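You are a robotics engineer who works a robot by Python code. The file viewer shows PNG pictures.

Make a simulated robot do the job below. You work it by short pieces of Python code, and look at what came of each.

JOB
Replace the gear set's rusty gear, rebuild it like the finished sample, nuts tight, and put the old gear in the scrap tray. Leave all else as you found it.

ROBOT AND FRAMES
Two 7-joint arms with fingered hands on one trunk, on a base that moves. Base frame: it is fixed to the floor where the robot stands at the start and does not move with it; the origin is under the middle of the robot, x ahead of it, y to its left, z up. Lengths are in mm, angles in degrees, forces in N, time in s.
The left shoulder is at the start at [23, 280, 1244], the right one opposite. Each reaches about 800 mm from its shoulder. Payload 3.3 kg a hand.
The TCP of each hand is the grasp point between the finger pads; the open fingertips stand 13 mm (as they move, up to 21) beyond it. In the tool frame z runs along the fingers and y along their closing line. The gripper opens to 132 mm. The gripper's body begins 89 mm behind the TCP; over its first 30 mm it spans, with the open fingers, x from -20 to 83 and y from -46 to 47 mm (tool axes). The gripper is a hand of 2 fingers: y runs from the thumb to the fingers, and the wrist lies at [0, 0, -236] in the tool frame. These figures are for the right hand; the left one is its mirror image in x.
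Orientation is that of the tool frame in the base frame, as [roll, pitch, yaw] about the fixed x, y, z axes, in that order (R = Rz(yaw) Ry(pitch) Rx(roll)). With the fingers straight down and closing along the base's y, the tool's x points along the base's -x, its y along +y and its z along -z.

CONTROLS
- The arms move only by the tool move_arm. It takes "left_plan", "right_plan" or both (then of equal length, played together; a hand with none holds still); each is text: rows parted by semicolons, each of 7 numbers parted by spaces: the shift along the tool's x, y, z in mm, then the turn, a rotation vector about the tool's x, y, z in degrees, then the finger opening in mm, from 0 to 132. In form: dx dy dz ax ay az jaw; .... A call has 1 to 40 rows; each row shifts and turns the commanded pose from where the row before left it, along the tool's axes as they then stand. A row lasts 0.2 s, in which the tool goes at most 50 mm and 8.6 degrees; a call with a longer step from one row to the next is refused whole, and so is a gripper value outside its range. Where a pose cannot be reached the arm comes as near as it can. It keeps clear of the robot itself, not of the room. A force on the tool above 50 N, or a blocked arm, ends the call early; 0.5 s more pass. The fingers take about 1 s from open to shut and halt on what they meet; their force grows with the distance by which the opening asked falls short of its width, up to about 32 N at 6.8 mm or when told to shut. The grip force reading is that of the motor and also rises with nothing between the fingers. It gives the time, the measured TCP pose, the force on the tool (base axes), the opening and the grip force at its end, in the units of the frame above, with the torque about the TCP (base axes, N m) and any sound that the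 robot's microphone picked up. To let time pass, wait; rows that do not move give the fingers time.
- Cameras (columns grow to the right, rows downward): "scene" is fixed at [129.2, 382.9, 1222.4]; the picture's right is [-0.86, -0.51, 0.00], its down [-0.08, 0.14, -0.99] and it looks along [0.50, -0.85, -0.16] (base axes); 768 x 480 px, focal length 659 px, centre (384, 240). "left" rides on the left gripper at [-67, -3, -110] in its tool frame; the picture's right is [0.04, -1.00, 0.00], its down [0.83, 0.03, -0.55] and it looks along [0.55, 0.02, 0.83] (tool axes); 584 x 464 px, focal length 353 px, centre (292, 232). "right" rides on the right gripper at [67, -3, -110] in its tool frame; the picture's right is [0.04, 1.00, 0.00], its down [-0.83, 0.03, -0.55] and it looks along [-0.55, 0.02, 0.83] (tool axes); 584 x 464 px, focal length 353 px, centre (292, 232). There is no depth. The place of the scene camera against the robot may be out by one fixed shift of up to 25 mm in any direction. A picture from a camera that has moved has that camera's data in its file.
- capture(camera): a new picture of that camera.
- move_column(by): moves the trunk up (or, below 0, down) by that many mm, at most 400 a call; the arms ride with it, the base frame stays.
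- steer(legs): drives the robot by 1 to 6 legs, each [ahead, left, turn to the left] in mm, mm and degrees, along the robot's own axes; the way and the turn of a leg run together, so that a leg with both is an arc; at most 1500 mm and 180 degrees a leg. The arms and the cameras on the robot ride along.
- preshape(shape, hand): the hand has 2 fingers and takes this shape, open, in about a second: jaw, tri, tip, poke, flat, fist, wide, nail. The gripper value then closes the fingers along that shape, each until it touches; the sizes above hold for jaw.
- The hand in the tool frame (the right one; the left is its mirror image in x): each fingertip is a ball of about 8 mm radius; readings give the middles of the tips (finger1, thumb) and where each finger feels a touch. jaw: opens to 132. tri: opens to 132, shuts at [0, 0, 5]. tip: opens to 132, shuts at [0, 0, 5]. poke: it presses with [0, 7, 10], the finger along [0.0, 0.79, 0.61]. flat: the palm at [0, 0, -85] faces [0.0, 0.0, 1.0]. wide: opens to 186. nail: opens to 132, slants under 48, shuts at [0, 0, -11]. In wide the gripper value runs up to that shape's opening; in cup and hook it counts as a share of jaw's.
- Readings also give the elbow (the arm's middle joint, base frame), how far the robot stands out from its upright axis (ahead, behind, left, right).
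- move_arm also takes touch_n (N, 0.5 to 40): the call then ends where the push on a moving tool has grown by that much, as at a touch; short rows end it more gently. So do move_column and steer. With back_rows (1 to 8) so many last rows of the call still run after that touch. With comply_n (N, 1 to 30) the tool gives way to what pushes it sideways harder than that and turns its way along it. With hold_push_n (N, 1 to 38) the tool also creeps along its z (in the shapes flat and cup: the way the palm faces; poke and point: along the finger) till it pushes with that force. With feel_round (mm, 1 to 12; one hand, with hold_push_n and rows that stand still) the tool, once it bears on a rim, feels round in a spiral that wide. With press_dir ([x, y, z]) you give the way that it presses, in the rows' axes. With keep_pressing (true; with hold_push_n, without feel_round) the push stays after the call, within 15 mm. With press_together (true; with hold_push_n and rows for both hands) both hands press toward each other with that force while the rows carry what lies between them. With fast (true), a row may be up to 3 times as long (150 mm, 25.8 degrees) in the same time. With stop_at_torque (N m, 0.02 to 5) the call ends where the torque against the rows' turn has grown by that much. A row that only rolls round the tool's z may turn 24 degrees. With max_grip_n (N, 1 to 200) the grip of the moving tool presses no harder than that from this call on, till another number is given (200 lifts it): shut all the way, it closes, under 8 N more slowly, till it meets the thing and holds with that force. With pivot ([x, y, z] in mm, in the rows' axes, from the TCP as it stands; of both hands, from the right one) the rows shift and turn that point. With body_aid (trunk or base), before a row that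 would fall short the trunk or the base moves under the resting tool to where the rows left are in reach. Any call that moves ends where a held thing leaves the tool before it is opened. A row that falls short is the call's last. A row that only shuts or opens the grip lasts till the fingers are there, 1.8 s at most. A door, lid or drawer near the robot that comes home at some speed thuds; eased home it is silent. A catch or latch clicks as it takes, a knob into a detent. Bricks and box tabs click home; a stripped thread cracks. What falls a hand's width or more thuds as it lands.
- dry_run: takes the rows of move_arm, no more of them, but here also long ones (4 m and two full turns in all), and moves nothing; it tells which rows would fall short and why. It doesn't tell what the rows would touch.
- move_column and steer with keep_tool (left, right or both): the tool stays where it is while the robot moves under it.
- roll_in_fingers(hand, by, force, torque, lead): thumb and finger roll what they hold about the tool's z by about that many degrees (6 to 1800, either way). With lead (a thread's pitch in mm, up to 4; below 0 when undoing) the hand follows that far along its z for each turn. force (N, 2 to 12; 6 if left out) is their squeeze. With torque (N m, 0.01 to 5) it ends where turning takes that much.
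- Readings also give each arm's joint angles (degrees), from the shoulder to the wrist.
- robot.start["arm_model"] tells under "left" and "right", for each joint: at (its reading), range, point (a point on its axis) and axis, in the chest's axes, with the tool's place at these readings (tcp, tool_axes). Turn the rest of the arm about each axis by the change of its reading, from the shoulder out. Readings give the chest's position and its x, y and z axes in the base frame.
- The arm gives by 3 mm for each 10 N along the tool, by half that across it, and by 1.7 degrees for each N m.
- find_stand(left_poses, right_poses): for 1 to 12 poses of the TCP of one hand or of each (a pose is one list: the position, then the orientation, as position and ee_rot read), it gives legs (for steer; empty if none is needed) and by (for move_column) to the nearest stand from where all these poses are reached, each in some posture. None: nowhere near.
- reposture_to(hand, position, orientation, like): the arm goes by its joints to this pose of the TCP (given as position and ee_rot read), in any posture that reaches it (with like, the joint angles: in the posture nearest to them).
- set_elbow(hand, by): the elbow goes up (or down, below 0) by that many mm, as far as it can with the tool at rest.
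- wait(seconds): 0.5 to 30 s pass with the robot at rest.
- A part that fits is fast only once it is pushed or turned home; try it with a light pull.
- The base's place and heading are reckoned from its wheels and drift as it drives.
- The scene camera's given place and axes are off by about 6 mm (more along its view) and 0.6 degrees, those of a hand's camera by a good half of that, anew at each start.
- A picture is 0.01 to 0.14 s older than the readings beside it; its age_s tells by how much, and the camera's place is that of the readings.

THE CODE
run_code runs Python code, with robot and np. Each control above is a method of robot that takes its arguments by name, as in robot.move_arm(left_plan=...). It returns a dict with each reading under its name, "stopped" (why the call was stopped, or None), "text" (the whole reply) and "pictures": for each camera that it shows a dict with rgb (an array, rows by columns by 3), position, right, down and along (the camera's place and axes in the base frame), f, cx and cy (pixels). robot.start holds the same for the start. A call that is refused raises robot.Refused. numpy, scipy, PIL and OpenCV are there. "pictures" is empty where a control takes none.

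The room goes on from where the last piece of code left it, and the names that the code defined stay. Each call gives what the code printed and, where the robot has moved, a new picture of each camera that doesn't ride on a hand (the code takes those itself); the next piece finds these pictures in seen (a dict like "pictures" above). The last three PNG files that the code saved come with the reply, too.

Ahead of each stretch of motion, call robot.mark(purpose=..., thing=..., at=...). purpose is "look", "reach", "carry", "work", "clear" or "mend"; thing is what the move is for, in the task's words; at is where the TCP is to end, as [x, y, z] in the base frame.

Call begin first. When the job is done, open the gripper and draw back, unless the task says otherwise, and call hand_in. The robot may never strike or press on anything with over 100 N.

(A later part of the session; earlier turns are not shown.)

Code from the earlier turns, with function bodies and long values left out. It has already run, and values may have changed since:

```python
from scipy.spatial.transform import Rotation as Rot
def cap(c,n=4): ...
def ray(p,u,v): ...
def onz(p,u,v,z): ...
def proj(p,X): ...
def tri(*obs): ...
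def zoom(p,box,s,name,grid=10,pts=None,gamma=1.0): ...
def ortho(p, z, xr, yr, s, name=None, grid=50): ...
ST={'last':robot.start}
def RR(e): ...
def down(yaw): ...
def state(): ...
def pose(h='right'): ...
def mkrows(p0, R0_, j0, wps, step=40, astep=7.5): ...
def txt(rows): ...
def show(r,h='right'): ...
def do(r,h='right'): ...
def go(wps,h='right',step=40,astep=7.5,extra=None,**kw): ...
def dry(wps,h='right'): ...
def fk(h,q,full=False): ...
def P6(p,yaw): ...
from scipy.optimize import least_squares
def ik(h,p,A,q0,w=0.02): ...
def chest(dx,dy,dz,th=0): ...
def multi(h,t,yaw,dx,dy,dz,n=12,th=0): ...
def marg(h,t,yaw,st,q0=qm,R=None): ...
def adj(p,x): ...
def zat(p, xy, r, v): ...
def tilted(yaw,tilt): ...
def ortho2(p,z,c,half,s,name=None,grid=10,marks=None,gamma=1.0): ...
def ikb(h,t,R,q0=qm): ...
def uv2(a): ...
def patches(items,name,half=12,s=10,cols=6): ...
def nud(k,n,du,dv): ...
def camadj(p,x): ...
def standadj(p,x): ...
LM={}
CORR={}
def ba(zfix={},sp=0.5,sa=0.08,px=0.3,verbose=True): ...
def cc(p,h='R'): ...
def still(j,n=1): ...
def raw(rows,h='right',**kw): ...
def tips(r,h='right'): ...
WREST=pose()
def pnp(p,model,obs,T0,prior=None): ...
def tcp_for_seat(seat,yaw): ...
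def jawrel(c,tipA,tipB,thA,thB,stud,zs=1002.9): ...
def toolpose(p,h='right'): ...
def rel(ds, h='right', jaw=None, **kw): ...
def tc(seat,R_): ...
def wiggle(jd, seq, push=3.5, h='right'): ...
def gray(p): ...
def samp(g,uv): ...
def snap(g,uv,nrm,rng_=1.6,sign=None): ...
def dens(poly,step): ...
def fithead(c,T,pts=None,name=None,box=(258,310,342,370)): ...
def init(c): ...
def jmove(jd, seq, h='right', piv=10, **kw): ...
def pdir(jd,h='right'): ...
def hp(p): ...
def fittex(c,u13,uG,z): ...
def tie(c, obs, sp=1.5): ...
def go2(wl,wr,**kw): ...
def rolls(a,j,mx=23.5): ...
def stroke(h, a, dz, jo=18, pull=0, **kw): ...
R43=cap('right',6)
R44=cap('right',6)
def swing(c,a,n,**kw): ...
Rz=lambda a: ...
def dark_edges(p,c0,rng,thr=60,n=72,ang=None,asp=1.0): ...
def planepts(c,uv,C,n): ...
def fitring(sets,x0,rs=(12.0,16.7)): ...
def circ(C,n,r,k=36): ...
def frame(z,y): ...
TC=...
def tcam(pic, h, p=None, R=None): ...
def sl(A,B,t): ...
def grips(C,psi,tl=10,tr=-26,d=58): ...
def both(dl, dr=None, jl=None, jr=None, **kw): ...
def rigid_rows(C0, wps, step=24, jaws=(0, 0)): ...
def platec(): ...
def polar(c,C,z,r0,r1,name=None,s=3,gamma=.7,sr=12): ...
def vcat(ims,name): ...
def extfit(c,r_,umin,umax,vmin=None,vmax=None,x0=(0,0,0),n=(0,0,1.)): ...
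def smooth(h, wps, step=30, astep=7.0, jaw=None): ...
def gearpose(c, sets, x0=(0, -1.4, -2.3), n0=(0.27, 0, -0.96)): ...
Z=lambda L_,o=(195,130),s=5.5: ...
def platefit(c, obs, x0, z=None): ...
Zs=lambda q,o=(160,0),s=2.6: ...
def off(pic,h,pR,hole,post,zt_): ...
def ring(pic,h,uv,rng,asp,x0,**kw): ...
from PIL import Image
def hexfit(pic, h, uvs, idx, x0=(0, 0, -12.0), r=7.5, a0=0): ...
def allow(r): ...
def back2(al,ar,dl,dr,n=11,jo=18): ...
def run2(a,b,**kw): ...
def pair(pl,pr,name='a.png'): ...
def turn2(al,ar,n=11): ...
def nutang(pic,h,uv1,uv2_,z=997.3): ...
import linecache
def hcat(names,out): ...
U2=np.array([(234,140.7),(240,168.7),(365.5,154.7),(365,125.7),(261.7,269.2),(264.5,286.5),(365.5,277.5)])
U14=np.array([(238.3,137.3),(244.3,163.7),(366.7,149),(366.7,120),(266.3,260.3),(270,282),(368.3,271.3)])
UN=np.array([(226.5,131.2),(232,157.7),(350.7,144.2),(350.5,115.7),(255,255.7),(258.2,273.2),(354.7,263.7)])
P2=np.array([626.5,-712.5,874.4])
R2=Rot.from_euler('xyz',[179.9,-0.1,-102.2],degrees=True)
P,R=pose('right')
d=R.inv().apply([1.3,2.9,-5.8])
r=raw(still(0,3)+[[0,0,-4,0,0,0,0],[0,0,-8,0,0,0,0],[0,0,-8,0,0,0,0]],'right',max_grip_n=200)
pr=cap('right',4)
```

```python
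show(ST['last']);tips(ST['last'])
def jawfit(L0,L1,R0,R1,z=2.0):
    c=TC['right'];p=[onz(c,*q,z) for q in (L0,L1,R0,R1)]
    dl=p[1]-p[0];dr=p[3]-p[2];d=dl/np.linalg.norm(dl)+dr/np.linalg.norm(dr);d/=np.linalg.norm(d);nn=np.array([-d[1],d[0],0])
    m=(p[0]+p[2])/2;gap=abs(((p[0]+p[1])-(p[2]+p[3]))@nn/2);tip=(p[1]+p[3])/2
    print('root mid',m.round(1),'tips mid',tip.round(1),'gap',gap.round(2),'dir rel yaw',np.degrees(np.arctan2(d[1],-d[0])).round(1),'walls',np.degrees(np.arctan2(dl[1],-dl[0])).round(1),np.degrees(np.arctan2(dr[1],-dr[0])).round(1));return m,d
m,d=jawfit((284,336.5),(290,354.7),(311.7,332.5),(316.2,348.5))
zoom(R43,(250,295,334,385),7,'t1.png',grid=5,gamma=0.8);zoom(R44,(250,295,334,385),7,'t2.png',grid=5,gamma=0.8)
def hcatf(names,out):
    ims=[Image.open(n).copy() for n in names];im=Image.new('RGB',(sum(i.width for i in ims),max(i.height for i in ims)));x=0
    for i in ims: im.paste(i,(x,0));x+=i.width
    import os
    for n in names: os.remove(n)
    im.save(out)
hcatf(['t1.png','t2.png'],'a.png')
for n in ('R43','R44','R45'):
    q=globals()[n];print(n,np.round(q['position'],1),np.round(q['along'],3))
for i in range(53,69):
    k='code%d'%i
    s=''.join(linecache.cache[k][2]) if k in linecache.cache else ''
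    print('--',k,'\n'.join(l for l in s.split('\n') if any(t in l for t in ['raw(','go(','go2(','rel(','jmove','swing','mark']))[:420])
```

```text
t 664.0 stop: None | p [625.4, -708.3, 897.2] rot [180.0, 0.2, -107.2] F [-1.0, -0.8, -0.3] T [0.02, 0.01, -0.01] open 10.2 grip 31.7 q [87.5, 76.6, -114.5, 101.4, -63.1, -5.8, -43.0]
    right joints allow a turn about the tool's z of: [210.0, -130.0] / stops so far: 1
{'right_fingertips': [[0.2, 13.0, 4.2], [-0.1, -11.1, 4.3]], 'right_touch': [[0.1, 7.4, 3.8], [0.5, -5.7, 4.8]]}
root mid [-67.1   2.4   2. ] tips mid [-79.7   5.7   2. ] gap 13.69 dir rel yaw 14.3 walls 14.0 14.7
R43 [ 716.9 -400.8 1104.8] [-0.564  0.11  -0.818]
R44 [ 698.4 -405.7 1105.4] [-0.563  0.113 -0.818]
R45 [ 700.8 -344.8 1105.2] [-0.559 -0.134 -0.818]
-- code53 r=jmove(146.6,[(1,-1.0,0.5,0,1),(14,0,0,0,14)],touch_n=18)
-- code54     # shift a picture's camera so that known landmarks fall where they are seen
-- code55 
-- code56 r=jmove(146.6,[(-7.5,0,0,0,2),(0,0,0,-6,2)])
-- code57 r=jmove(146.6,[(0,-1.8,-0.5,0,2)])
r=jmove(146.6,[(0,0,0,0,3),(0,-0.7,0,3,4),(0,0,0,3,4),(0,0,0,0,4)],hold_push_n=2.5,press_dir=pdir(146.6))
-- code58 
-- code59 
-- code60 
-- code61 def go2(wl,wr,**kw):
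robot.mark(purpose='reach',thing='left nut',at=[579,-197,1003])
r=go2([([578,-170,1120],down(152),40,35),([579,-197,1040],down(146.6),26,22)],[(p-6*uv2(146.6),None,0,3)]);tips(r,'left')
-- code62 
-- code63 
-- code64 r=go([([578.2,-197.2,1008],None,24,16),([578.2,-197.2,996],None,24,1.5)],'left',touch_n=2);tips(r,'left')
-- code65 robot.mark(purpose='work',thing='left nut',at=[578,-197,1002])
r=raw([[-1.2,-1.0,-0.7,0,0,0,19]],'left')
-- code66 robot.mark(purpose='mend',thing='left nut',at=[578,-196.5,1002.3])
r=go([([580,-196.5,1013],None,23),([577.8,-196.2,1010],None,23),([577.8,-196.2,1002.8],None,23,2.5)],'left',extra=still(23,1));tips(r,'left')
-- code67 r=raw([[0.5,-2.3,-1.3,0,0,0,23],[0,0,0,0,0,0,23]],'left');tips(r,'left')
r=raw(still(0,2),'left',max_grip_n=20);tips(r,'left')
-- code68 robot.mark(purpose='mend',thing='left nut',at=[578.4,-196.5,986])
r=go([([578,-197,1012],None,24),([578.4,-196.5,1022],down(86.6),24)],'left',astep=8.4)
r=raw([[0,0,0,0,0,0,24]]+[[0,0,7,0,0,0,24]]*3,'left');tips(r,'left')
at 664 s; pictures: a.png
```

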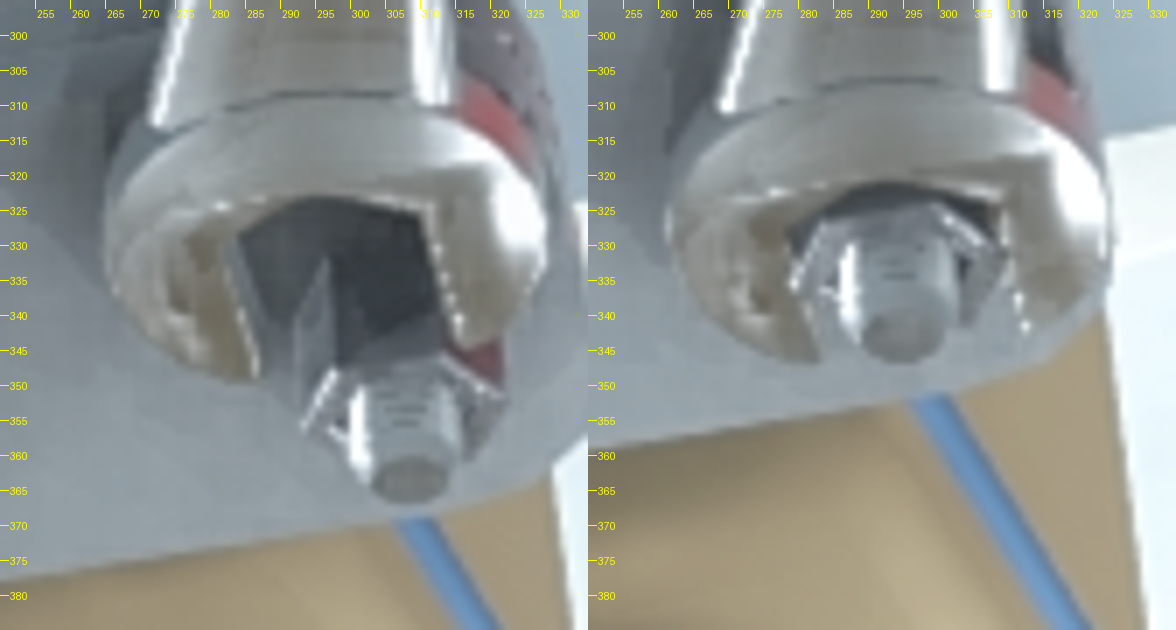

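```python
SEAT=np.array([-71.0,3.4,5.0]);JOFF=14.3
WHp=SEAT.copy();WH=(SEAT.copy(),Rot.from_matrix(np.array([[-np.cos(np.radians(JOFF)),np.sin(np.radians(JOFF)),0],[np.sin(np.radians(JOFF)),np.cos(np.radians(JOFF)),0],[0,0,-1]])))
def spose(nut,jd,back=0,up=0):
    R=down(jd-JOFF);return np.r_[nut[:2],993.3+up]-back*uv2(jd)-R.apply(SEAT),R
for jd in (217.4,157.4):
    p1,R1=spose(LM['studR'],jd,20);p2,R2=spose(LM['studR'],jd,0);p3,R3=spose(LM['studR'],jd-45,0)
    print(jd,p1.round(1),p2.round(1),p3.round(1))
    dry([((665,-560,1000),down(125),0),(p1,R1,0),(p2,R2,0),(p3,R3,0)])
jdR=217.4
p1,R1=spose(LM['studR'],jdR,21,1.0)
b=smooth('right',[((629,-699,938),down(77)),((665,-570,1000),down(122)),((690,-400,1016),down(180)),(p1-22*uv2(jdR)+[0,0,7],R1),(p1,R1)],step=30,astep=7.2)
pl_,Rl=pose('left')
a=still(24,1)+smooth('left',[(pl_+[0,0,36],Rl,24),((590,-110,1050),down(62),40),((600,10,1060),down(90),70)],step=26);
for row in a: row[6]=max(row[6],24)
print(len(a),len(b));n=max(len(a),len(b));a+=still(70,n-len(a));b+=still(0,n-len(b))
print(robot.dry_run(left_plan=txt(a),right_plan=txt(b))['text'])
```

```text
217.4 [ 648.2 -329.3  998.3] [ 632.3 -341.4  998.3] [ 635.5 -395.7  998.3]
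every row is in reach
right fingertips at the last pose, as now bent (base frame): [[632.0, -406.0, 994.0], [640.0, -385.0, 994.0]]
157.4 [ 645.6 -420.   998.3] [ 627.2 -412.3  998.3] [ 581.7 -442.2  998.3]
every row is in reach
right fingertips at the last pose, as now bent (base frame): [[570.0, -443.0, 994.0], [593.0, -440.0, 994.0]]
13 22
every row is in reach
left fingertips at the last pose, as now bent (base frame): [[587.0, 11.0, 1071.0], [613.0, 11.0, 1071.0]]
right fingertips at the last pose, as now bent (base frame): [[655.0, -339.0, 995.0], [646.0, -318.0, 995.0]]
at 664 s; pictures: scene
```

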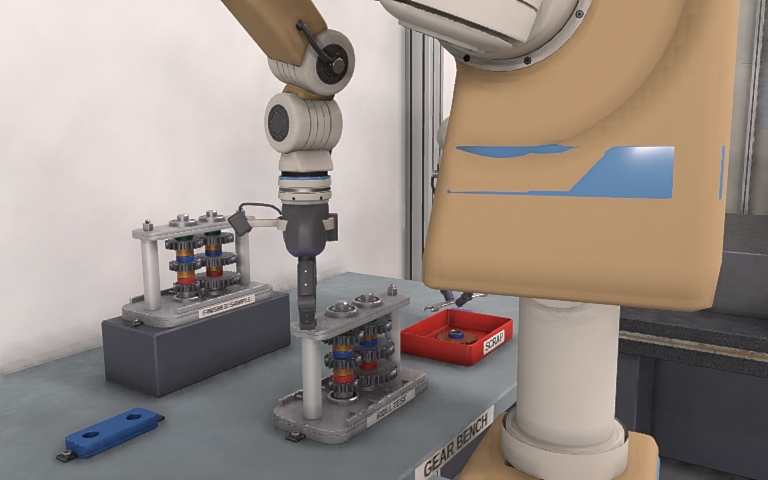

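```python
robot.mark(purpose='carry',thing='spanner to the right nut',at=list(p1.round(1)))
r=run2(a,b)
pr=cap('right',5);pl=cap('left',3);ps=cap('scene',5)
cr=tcam(pr,'right')
zoom(pr,(255,300,345,395),10,'a.png',grid=5,gamma=0.8,pts=[proj(cr,LM['studR'])]);zoom(ps,(350,260,430,320),11,'b.png');Image.fromarray(np.hstack([pl['rgb'],pr['rgb']])).save('c.png')
```

```text
t 669.5 stop: None | p [599.4, 11.4, 1059.2] rot [-180.0, -0.3, -90.3] F [0.3, 0.9, 0.8] T [0.04, 0.02, 0.0] open 69.8 grip 0.1 q [121.3, 28.1, -120.6, 120.8, -63.3, 15.6, -7.4]
    left joints allow a turn about the tool's z of: [170.0, -180.0] / right joints allow a turn about the tool's z of: [280.0, -70.0] / stops so far: 1
t 669.5 stop: None | p [649.8, -327.8, 999.5] rot [179.9, 0.2, 22.8] F [0.0, -0.5, -0.9] T [0.03, -0.01, 0.01] open 10.1 grip 32.0 q [105.6, 10.1, -113.8, 104.8, -66.2, 9.3, -103.2]
    left joints allow a turn about the tool's z of: [170.0, -180.0] / right joints allow a turn about the tool's z of: [280.0, -70.0] / stops so far: 1
{'left_fingertips': [[-0.6, 42.9, 5.2], [0.2, -44.8, 3.4]]}
{'right_fingertips': [[0.2, 13.0, 4.2], [-0.1, -11.1, 4.3]], 'right_touch': [[0.0, 8.5, 3.2], [0.3, -6.7, 4.4]]}
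at 669 s; pictures: scene, a.png, b.png, c.png
```

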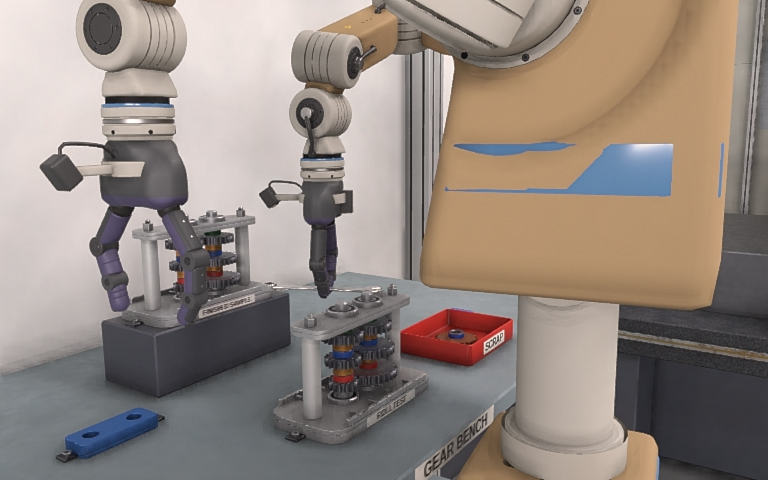

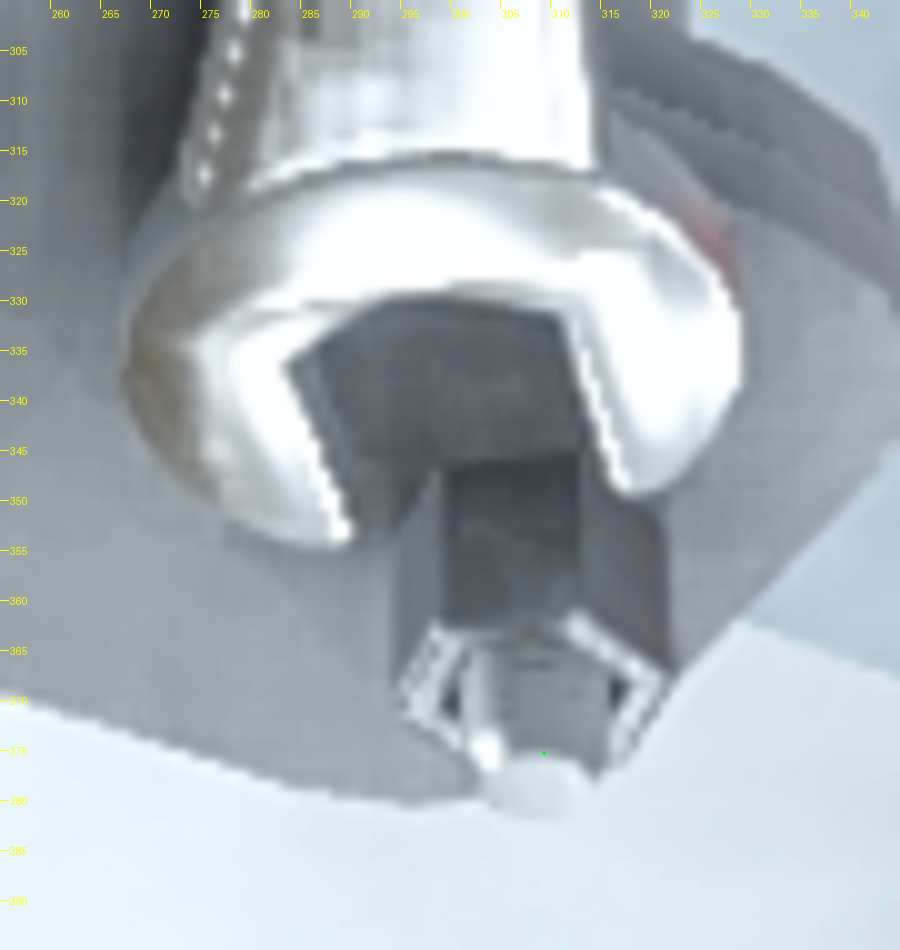

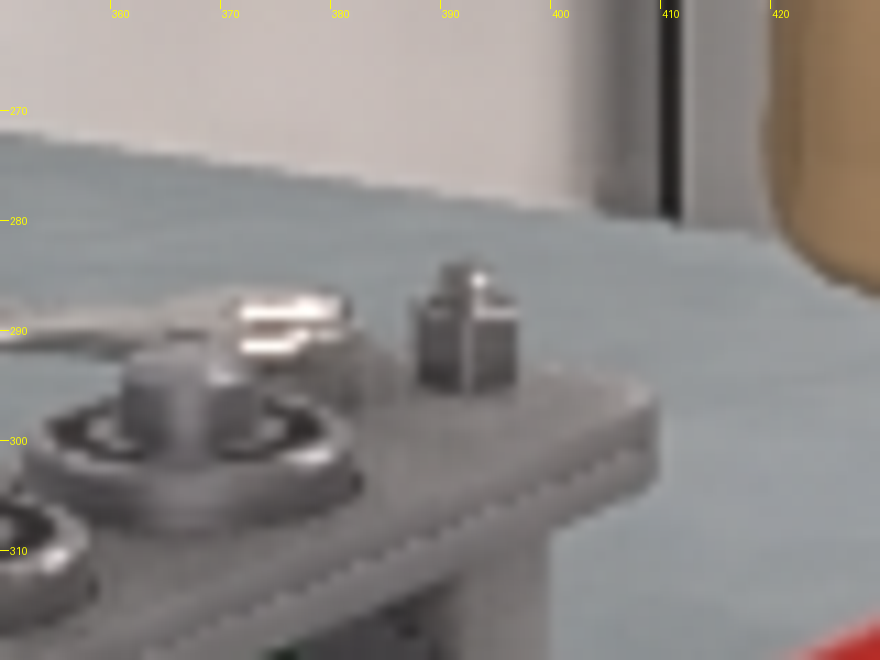

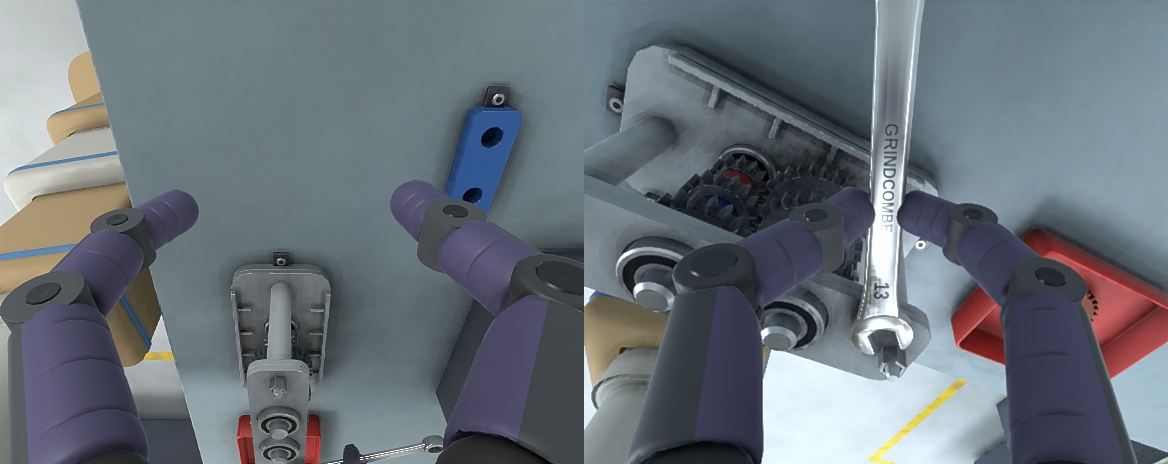

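```python
def nutvsjaw(top,bot,stud,m,d,zprior,sz=1.0):
    # top/bot: {corner number: uv}; corners 0..3 from picture-left to right on the near side
    c=TC['right']
    def f(x):
        o=[]
        for dic,dz in ((top,0),(bot,9)):
            for k,uv in dic.items():
                an=np.radians(-90+60*k+x[3]);o+=list((proj(c,[x[0]+7.5*np.cos(an),x[1]+7.5*np.sin(an),x[2]+dz])-uv)/0.4)
        if stud is not None: o+=list((proj(c,[x[0],x[1],x[2]-x[4]])-stud)/0.4)
        return o+[(x[2]-zprior)/sz,(x[4]-5)/1.0]
    s=least_squares(f,[-90,8,zprior,-14,5]);x=s.x
    nn=np.array([d[1],-d[0],0]);v=np.r_[x[:2],0]-np.r_[m[:2],0]
    print('nut',x.round(2),'rms',np.std(s.fun).round(2),'| ahead of jaw root',(v@d).round(1),'to the left(+yaw side)',(v@nn).round(2),'flat dir rel yaw',(-x[3]).round(1));return x
m,d=jawfit((283.5,336),(290.2,354),(311.3,331.5),(316.2,348.2))
P,R=pose('right')
x=nutvsjaw({0:(294.5,369.8),1:(299,362.3),2:(312.8,361.3),3:(322.5,367.3)},{1:(299.3,346.3),2:(313,345)},(308.7,378.6),m,d,P[2]-997.5)
S=dict(CORR['S0'],rgb=ps['rgb'])
hp_=[P+R.apply(q) for q in ([-81.5,-1,2],[-81.5,-1,8],[-78,12.5,2],[-78,12.5,8])]
zoom(ps,(360,278,405,300),22,'b.png',grid=5,gamma=0.8,pts=list(proj(S,hp_))+[proj(S,LM['studR']),proj(S,LM['studR']+[0,0,-13.7])])
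c2=tcam(pl,'left');zoom(pl,(260,370,300,410),16,'a.png',grid=5,gamma=0.8)
```

```text
root mid [-66.6   2.2   2. ] tips mid [-79.4   5.7   2. ] gap 13.67 dir rel yaw 15.3 walls 15.5 15.1
nut [-92.98   9.15   1.69 -12.77   5.68] rms 1.22 | ahead of jaw root 27.3 to the left(+yaw side) -0.25 flat dir rel yaw 12.8
at 669 s; pictures: b.png, a.png
```

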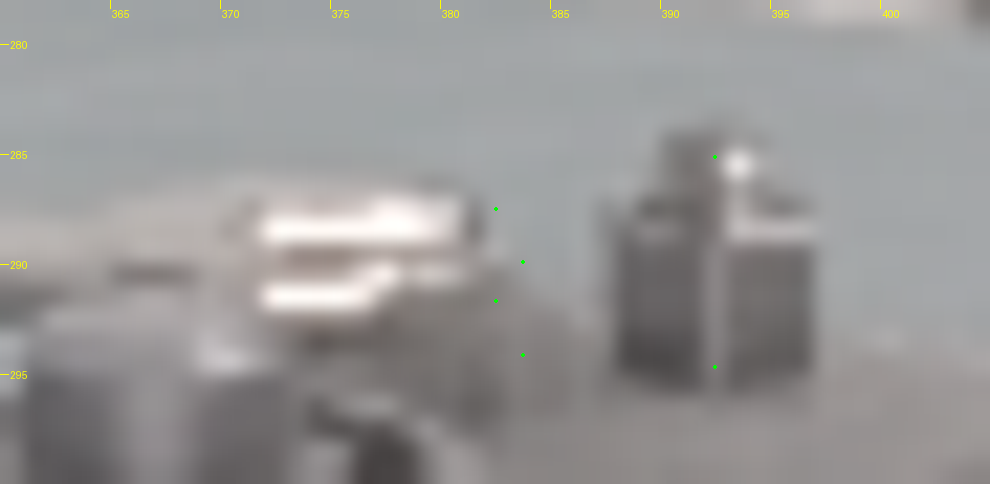

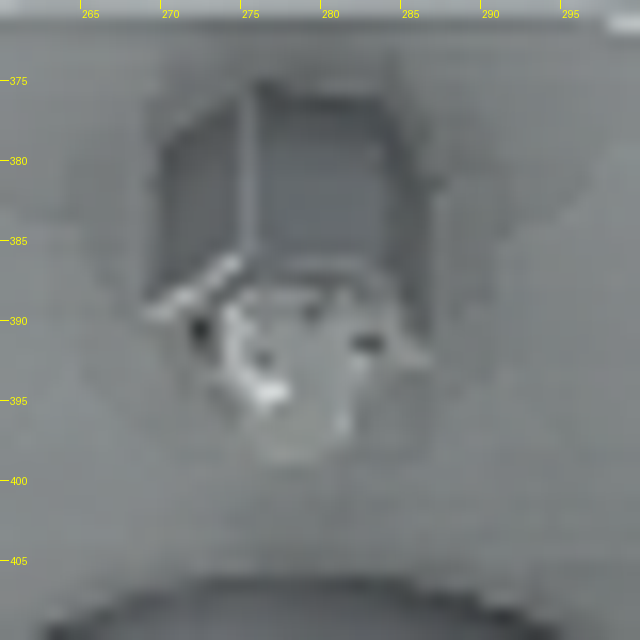

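```python
yaw=R.as_euler('xyz',degrees=True)[2]+180;jd=yaw+15.3;print(yaw,jd)
robot.mark(purpose='work',thing='right nut',at=[631,-342,997.5])
r=jmove(jd-1,[(2,-0.2,-2,-2,2),(23,0,0,0,11)],piv=22,touch_n=6);tips(r)
pr=cap('right',5);ps=cap('scene',5)
zoom(pr,(255,295,345,385),10,'a.png',grid=5,gamma=0.9);zoom(ps,(360,272,410,302),18,'b.png',grid=5,gamma=0.8)
```

```text
202.8 218.10000000000002
t 672.3 stop: None | p [632.8, -344.1, 998.0] rot [179.7, 0.2, 21.1] F [3.7, 1.9, 0.0] T [0.01, -0.06, 0.03] open 10.0 grip 31.6 q [105.6, 13.3, -113.2, 111.9, -66.7, 6.6, -98.0]
    right joints allow a turn about the tool's z of: [270.0, -80.0] / stops so far: 1
{'right_fingertips': [[0.2, 13.0, 4.2], [-0.1, -11.1, 4.3]], 'right_touch': [[-0.4, 7.9, 4.1], [-0.1, -5.7, 4.3]]}
at 672 s; pictures: scene, a.png, b.png
```

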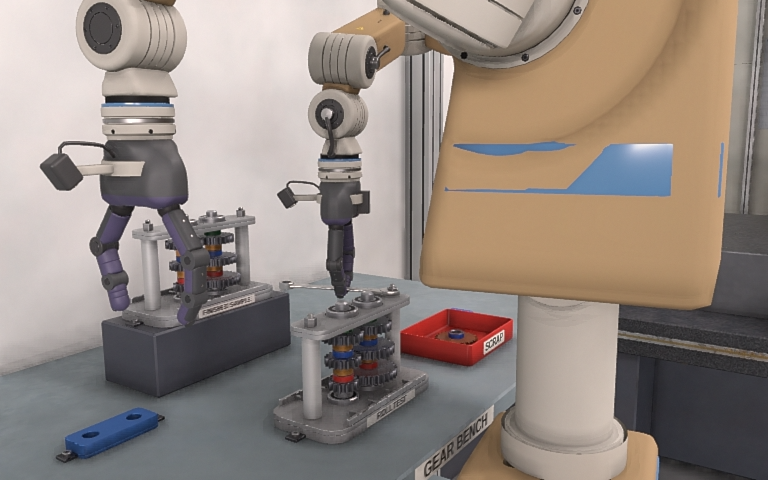

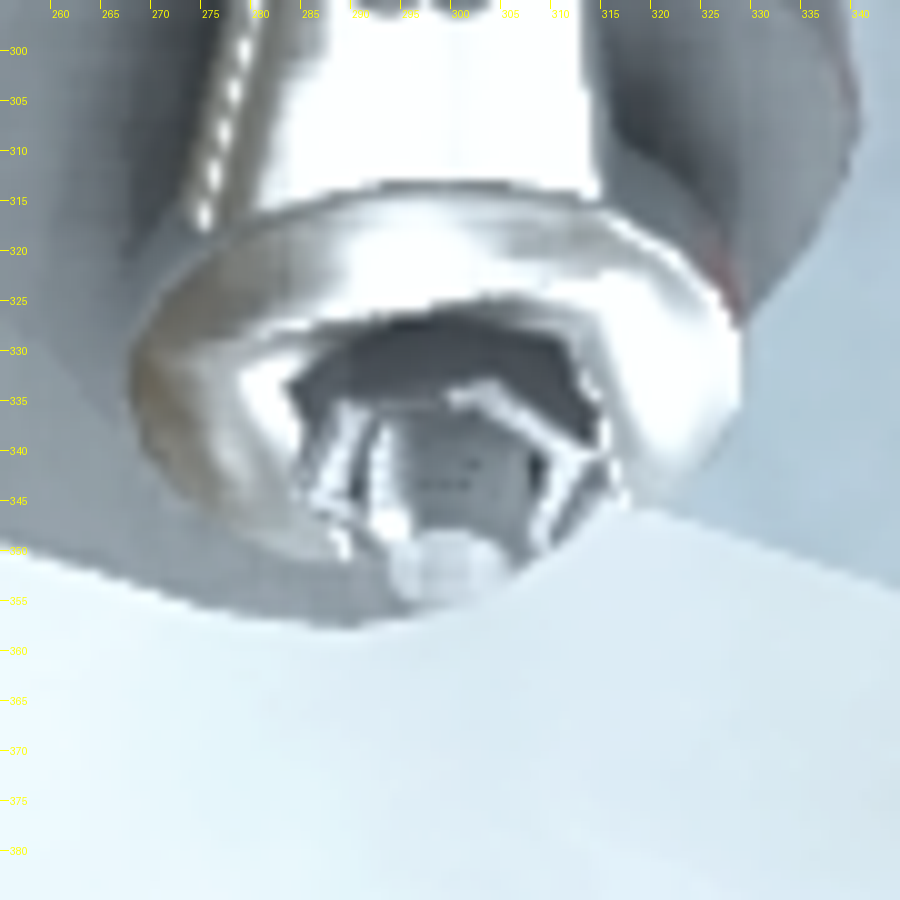

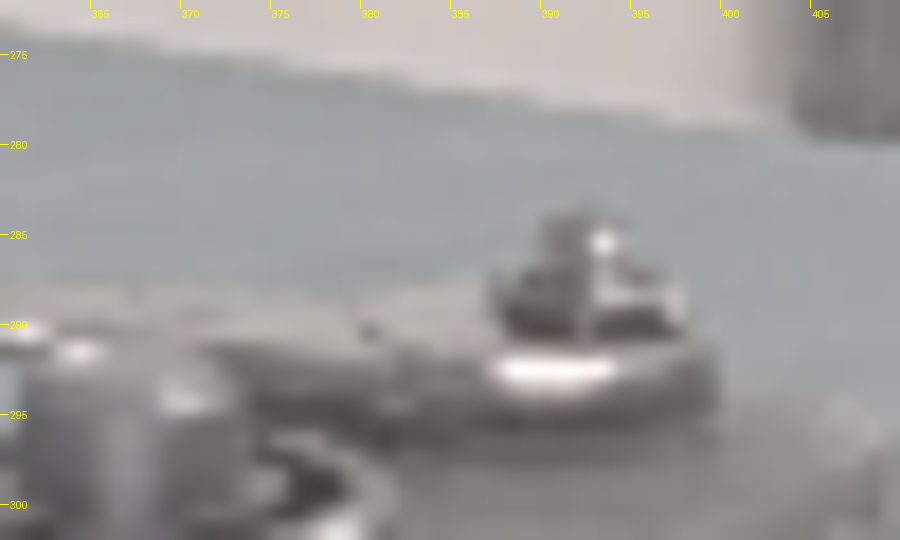

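```python
P,R=pose('right')
x=nutvsjaw({0:(285.7,344.7),1:(289.5,335.3),2:(304,333.2),3:(315,340.3)},{},(299.7,351.8),m,d,P[2]-997.5)
WHp=np.array([x[0],x[1],5.0]);print(P+R.apply(WHp))
def nuttorque(r,c):
    F=np.array(r['right_force']);T=np.array(r['right_wrist_torque']);P=np.array(r['right_position'])
    t=T[2]+np.cross((P-c)/1000,F)[2];e=(P-c)[:2]/np.linalg.norm((P-c)[:2]);print('torque about stud',round(t,2),'radial',round(F[:2]@e,1),'yaw',round((r['right_ee_rot'][2]+180)%360,1));return t
nutR0=nutang(pr,'right',(289.5,335.3),(304,333.2))
r=jmove(216,[(-0.4,0,0,-2,1),(0,0,0,-38,19)],piv=0,touch_n=12);tips(r);nuttorque(r,LM['studR'])
pr=cap('right',5);zoom(pr,(255,295,345,385),10,'a.png',grid=5,gamma=0.9)
```

```text
nut [-72.51   3.79   1.54 -16.75   5.25] rms 0.79 | ahead of jaw root 6.1 to the left(+yaw side) -0.02 flat dir rel yaw 16.8
[ 566.506 -373.768  993.273]
edge 7.05 corner dir 6.1
t 676.7 stop: None | p [636.2, -390.0, 999.1] rot [-179.6, 0.2, -19.0] F [2.9, 5.4, -1.4] T [0.06, -0.05, 0.07] open 8.6 grip 32.0 q [103.8, 24.2, -111.3, 117.3, -70.0, 3.7, -63.2]
    right joints allow a turn about the tool's z of: [230.0, -110.0] / stops so far: 1
{'right_fingertips': [[-0.3, 10.2, 3.6], [0.2, -13.4, 5.2]], 'right_touch': [[-1.1, 6.2, 4.3], [0.4, -8.3, 4.8]]}
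torque about stud 0.49 radial 1.5 yaw 161.0
at 677 s; pictures: scene, a.png
```

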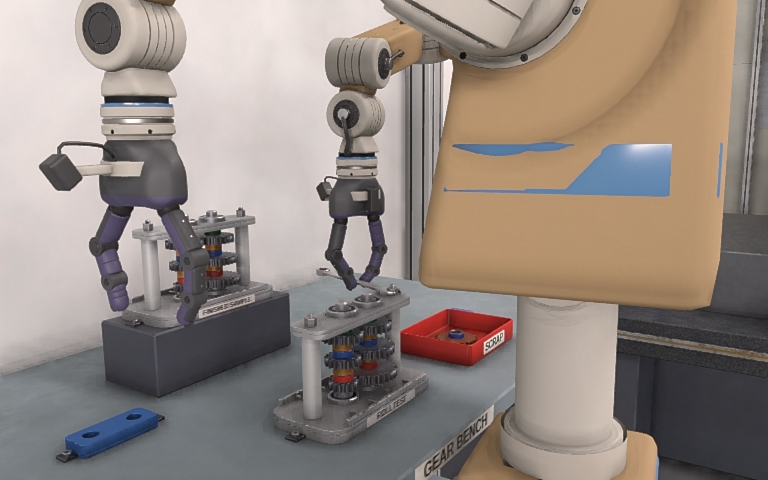

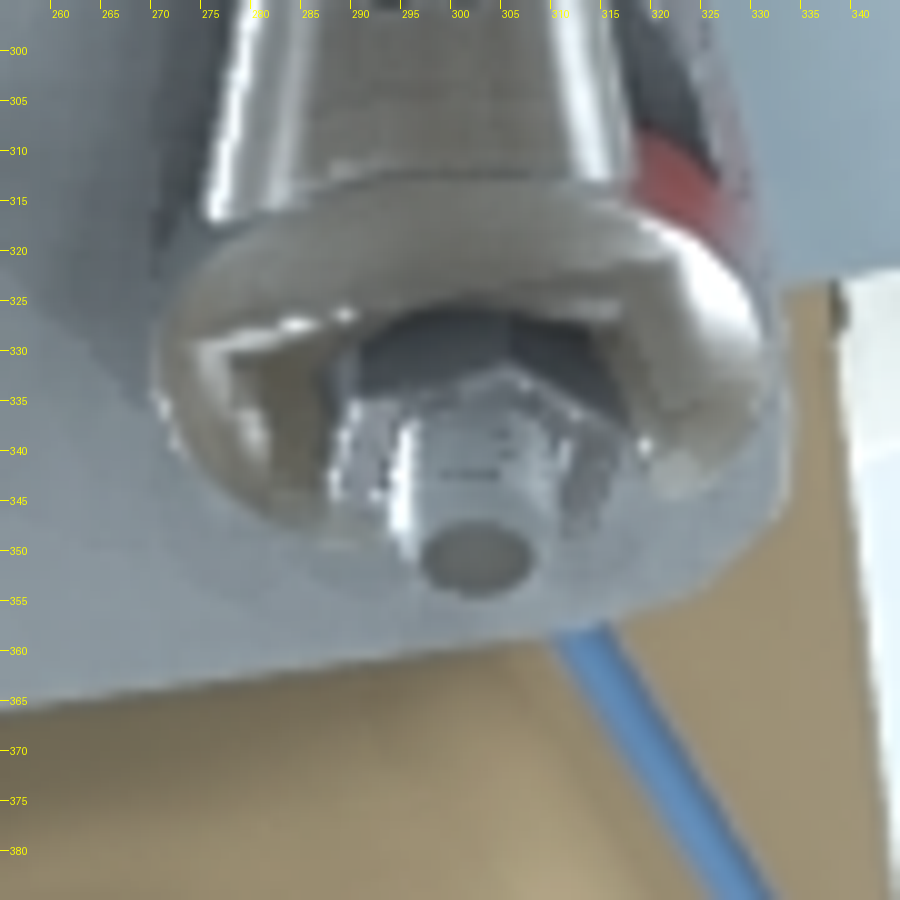

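```python
nutang(pr,'right',(290.3,335.3),(306,331.3))
r=jmove(176,[(0,0,0,-30,15)],piv=0,touch_n=8);tips(r);nuttorque(r,LM['studR'])
pr=cap('right',5);zoom(pr,(255,295,345,385),10,'a.png',grid=5,gamma=0.9)
```

```text
edge 8.08 corner dir 35.3
t 680.2 stop: None | p [619.0, -419.9, 999.7] rot [-179.3, 0.5, -48.9] F [7.8, 9.2, -1.8] T [0.09, -0.09, 0.14] open 8.4 grip 31.6 q [104.1, 31.2, -111.1, 125.9, -71.1, 0.9, -32.1]
    right joints allow a turn about the tool's z of: [200.0, -140.0] / stops so far: 1
{'right_fingertips': [[0.4, 9.3, 3.8], [0.2, -14.3, 4.9]], 'right_touch': [[0.0, 4.8, 4.5], [0.9, -9.1, 4.5]]}
torque about stud 0.98 radial -0.6 yaw 131.1
at 680 s; pictures: scene, a.png
```

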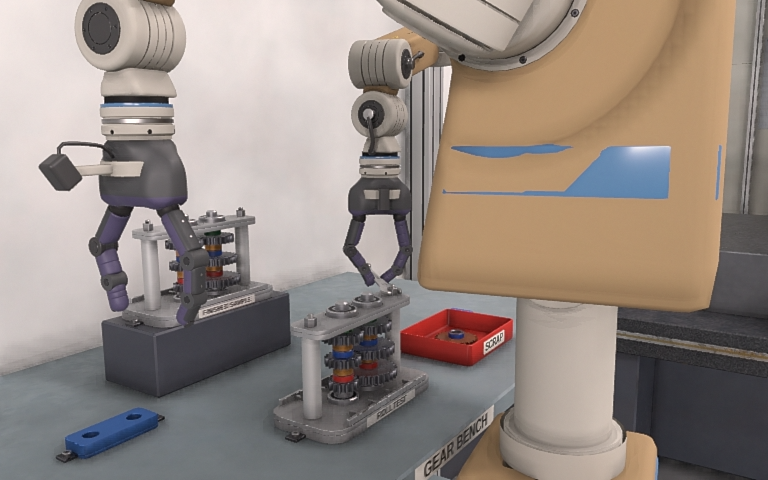

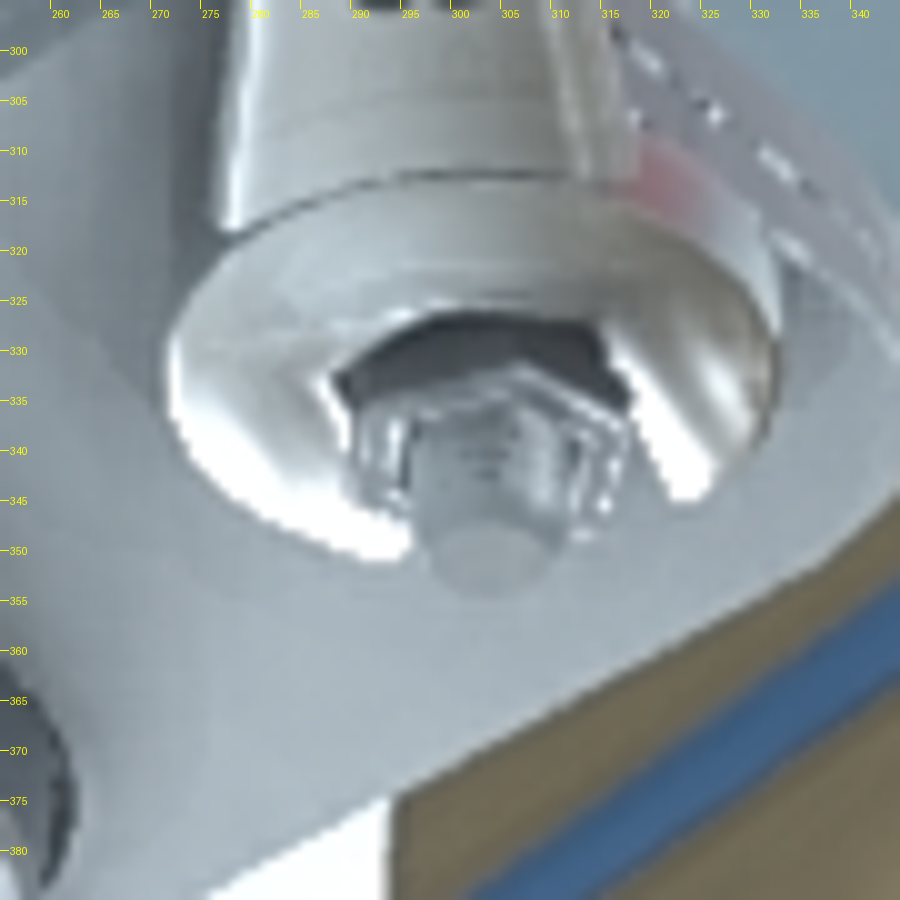

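```python
nutang(pr,'right',(290.3,335.5),(307,331.3))
P,R=pose('right')
rows=[];p,Rc=P,R;c=np.r_[(P+R.apply(WHp))[:2],0]
wp=[]
for k in range(1,17):
    dR=Rot.from_euler('z',-5*k,degrees=True);wp.append((dR.apply(P-c)+c,dR*R,0))
print(robot.dry_run(right_plan=txt(mkrows(P,R,0,wp,40,7.5)))['text'])
SEAT=WHp.copy();JOFF=15.3
for lo,hi in ((193,100),(193,260)):
    wp=[spose(LM['studL'],193,22)+(0,)]+[spose(LM['studL'],j,0)+(0,) for j in np.arange(lo,hi,5 if hi>lo else -5)]
    rows=mkrows(P,R,0,wp[:1],100,20);n0=len(rows);rows+=mkrows(wp[0][0],wp[0][1],0,wp[1:],100,20)
    print(lo,hi,n0,len(rows),robot.dry_run(right_plan=txt(rows))['text'][:900])
```

```text
edge 8.67 corner dir 5.6
right hand would fall short: row 14 (row 14: joint 3, 4 at its end (1 is at the shoulder); short by 6.0 mm and 5.0 degrees; the last pose is in reach with the trunk moved by 50.0 mm; with body_aid the robot looks for a place from which the rows are in reach)
right fingertips at the last pose, as now bent (base frame): [[516.0, -427.0, 994.0], [534.0, -442.0, 993.0]]
193 100 3 22 every row is in reach
right fingertips at the last pose, as now bent (base frame): [[569.0, -276.0, 990.0], [592.0, -277.0, 988.0]]
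193 260 3 17 right hand would fall short: row 7, 8, 9, 10, 11, 12, 13, 14, 15, 16, 17 (row 7: the arm would meet the robot's body; short by 9.0 mm and 7.0 degrees; no clear posture reaches the last pose from here; it does with the base 71.0 mm ahead and 71.0 to the left; it does with the tool turned by [14.0, 5.0, 0.0] degrees about the base axes; with body_aid the robot looks for a place from which the rows are in reach)
right fingertips at the last pose, as now bent (base frame): [[614.0, -142.0, 988.0], [594.0, -131.0, 987.0]]
at 680 s; pictures: scene
```

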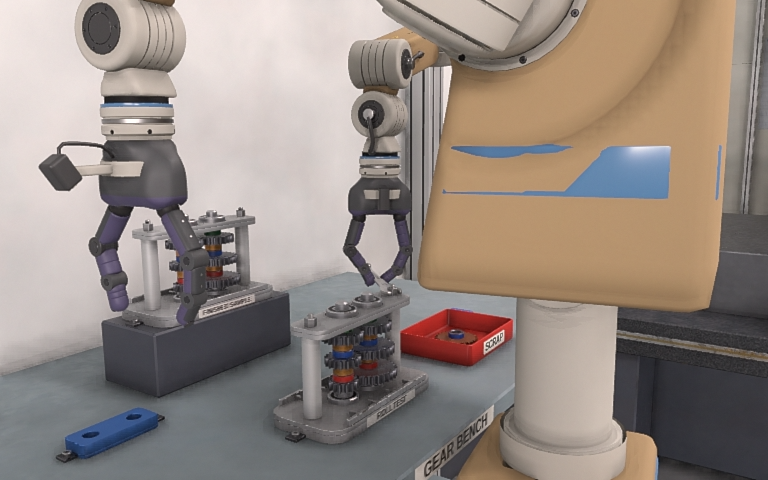

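```python
r=jmove(146,[(0,0,0,-30,12)],piv=0,touch_n=11);tips(r);nuttorque(r,LM['studR'])
pr=cap('right',5);zoom(pr,(255,295,345,385),10,'a.png',grid=5,gamma=0.9);zoom(pr,(200,100,400,380),3,'b.png')
```

```text
t 683.1 stop: None | p [590.8, -438.7, 999.8] rot [-179.0, 0.1, -78.5] F [13.9, 11.1, -3.1] T [0.07, -0.13, 0.21] open 9.6 grip 32.1 q [107.0, 33.1, -114.1, 135.8, -69.8, -1.9, 4.6]
    right joints allow a turn about the tool's z of: [170.0, -170.0] / stops so far: 1
{'right_fingertips': [[0.1, 7.3, 3.2], [0.2, -15.6, 4.4]], 'right_touch': [[-1.1, 1.8, 3.2], [1.9, -10.6, 5.0]]}
torque about stud 1.38 radial -6.1 yaw 101.5
at 683 s; pictures: scene, a.png, b.png
```

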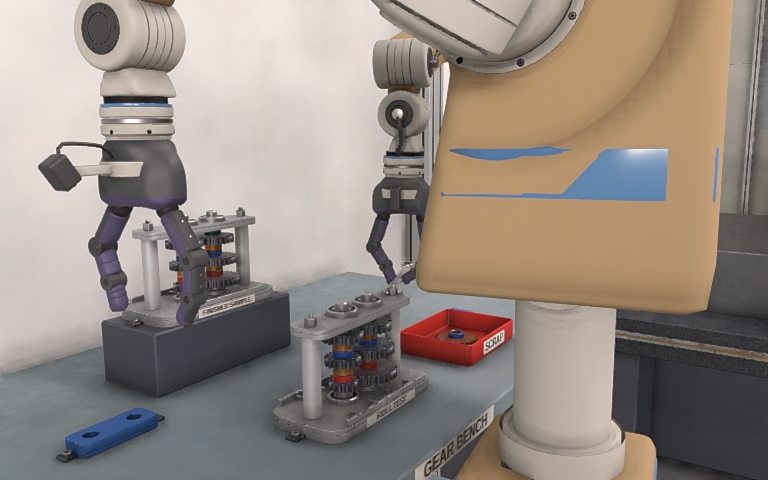

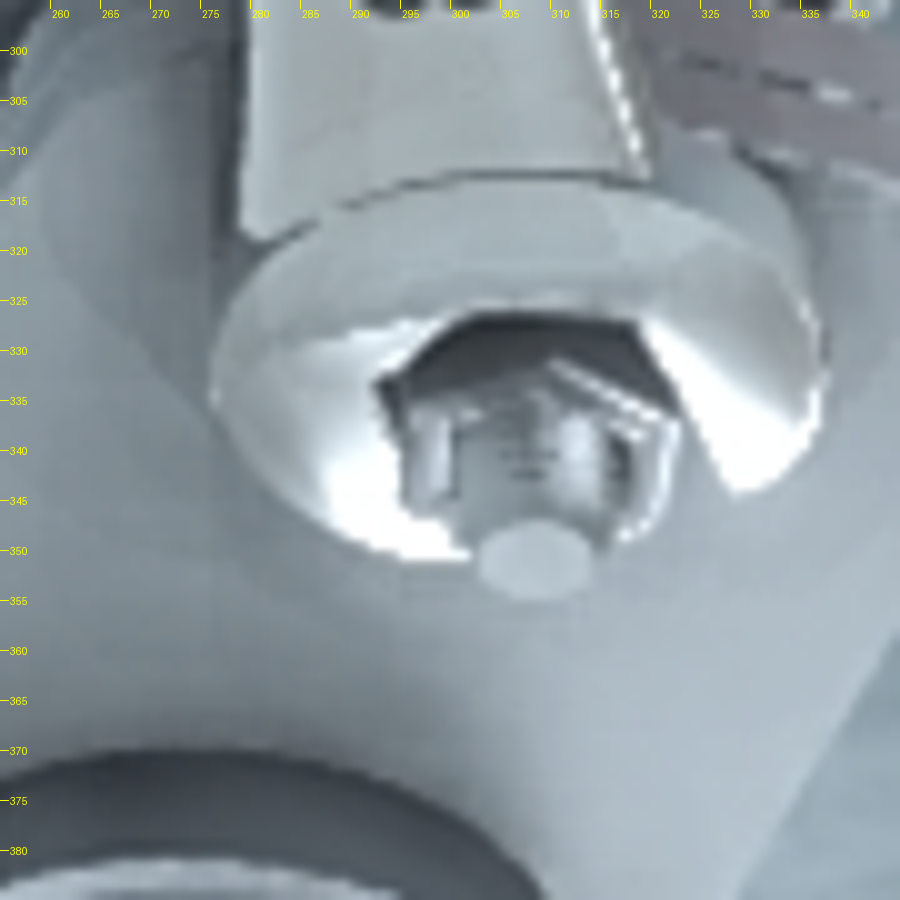

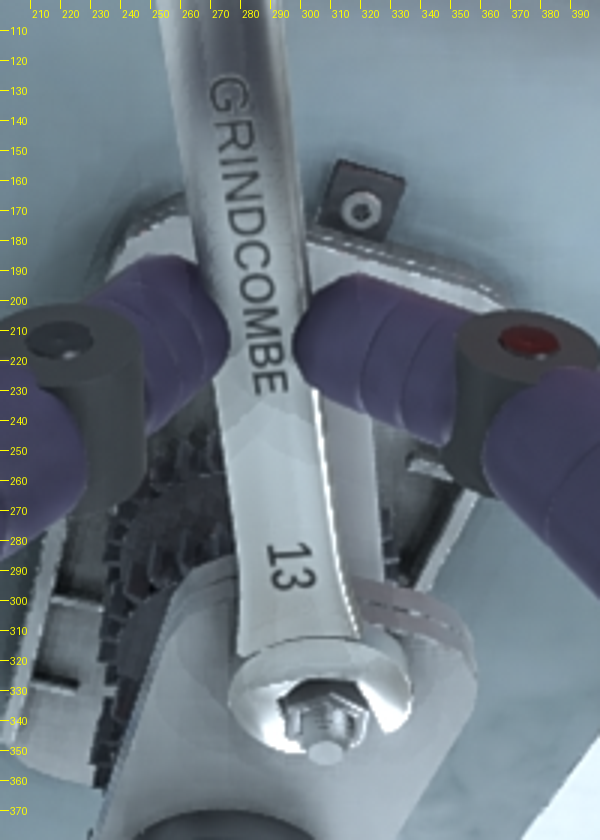

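```python
P,R=pose('right')
x=nutvsjaw({1:(294.5,335.3),2:(310.8,330.8),3:(322.8,337)},{},(308.5,350.8),m,d,P[2]-997.3)
WHp=np.array([x[0],x[1],5.0]);print(P+R.apply(WHp), (101.5-x[3]+30)%60)
r=jmove(107,[(0.8,0,0,-2,1),(0,0,0,-28,11)],piv=0,touch_n=11);tips(r);nuttorque(r,LM['studR'])
pr=cap('right',5);zoom(pr,(255,295,345,385),10,'a.png',grid=5,gamma=0.9);zoom(pr,(200,100,400,380),3,'b.png')
```

```text
nut [-71.03   7.65   1.41 -26.62   5.52] rms 1.15 | ahead of jaw root 5.7 to the left(+yaw side) 4.09 flat dir rel yaw 26.6
[ 569.231 -370.594  994.791] 38.11987730277491
t 684.1 stop: stopped in row 3 (right hand): the held thing left the tool; the commanded pose is now the measured one | p [579.7, -444.5, 998.6] rot [-179.7, -0.3, -81.3] F [0.0, 0.0, 0.1] T [0.03, -0.02, 0.02] open 6.5 grip 31.8 q [106.8, 33.4, -113.9, 136.9, -70.3, -1.5, 8.1]
    right joints allow a turn about the tool's z of: [160.0, -180.0] / stops so far: 1 / stopped in row 3 (right hand): the held thing left the tool; the commanded pose is now the measured one
{'right_fingertips': [[0.0, -1.1, -0.6], [-0.3, -9.5, 4.4]]}
torque about stud 0.02 radial 0.0 yaw 98.7
at 684 s; pictures: scene, a.png, b.png
```

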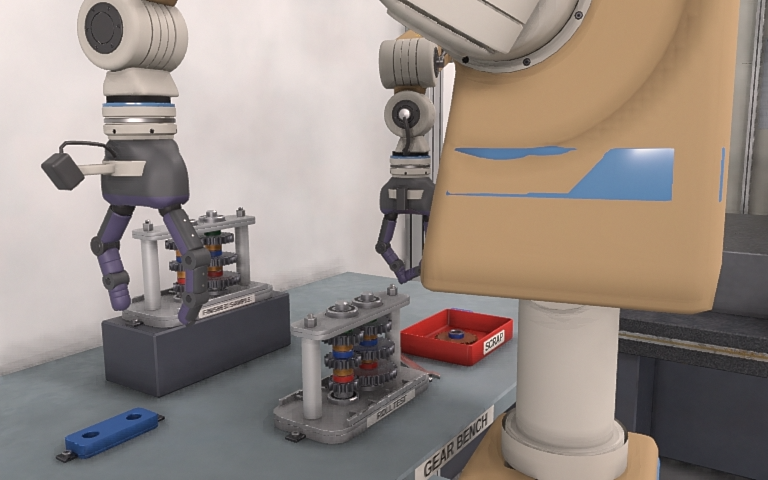

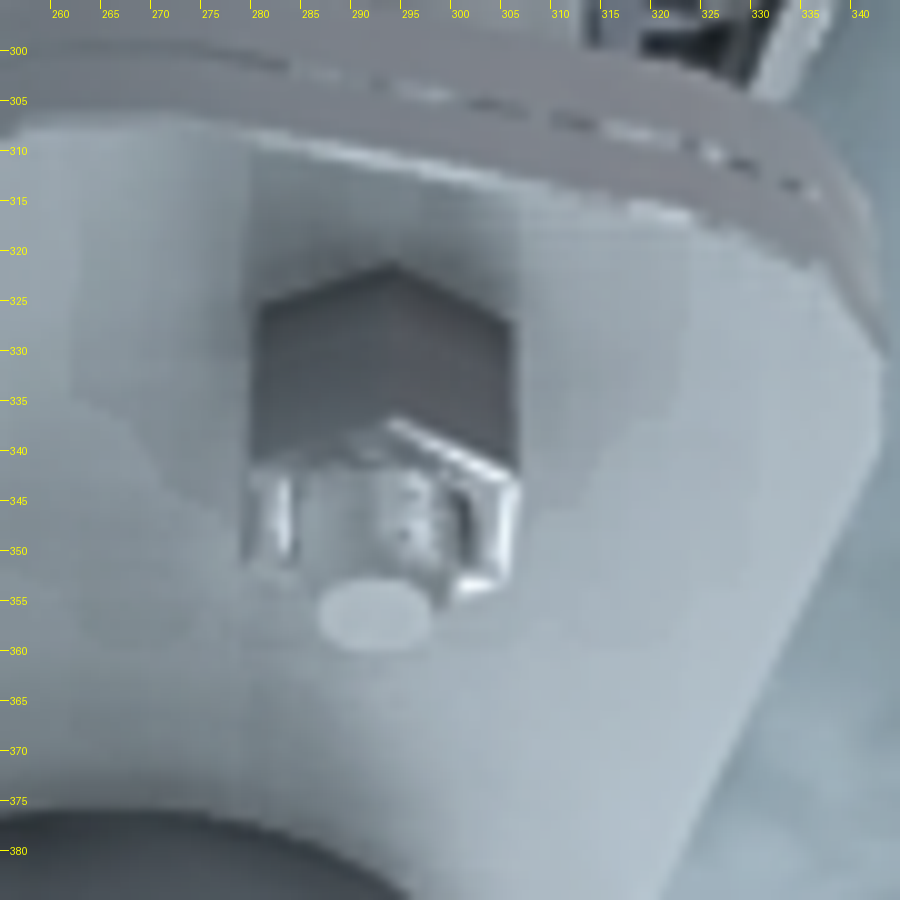

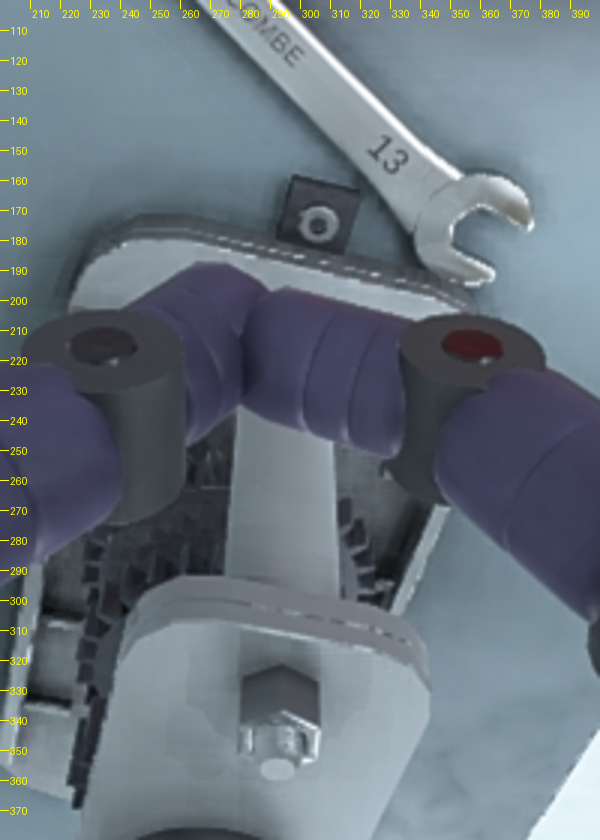

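```python
print(ST['last']['text'][-400:])
pr=cap('right',5);ps=cap('scene',5);cr=tcam(pr,'right')
Image.fromarray(pr['rgb']).resize((1168,928)).save('a.png');zoom(ps,(370,300,490,410),8,'b.png')
ortho2(cr,864,(590,-460),(130,90),4,'c.png');print(nutang(pr,'right',(280.3,341.3),(294,337)),nutang(pr,'right',(294,337),(307,343)))
```

```text
ol's z of: [160.0, -180.0]
trunk travel left (down, up): [-595.0, 166.0]
robot x, y, heading: [289.9, -246.8, 6.0]
stands out: [414.0, 307.0, 465.0, 487.0]
chest position: [293.9, -242.8, 1313.0]
chest axes: [[0.994, 0.1087, -0.0093], [-0.1087, 0.9941, 0.0], [0.0092, 0.001, 1.0]]
stops so far: 1
stopped in row 3 (right hand): the held thing left the tool; the commanded pose is now the measured one
edge 7.37 corner dir 37.0
edge 7.59 corner dir 37.3
37.00300665060399 37.255644885129556
at 684 s; pictures: a.png, b.png, c.png
```

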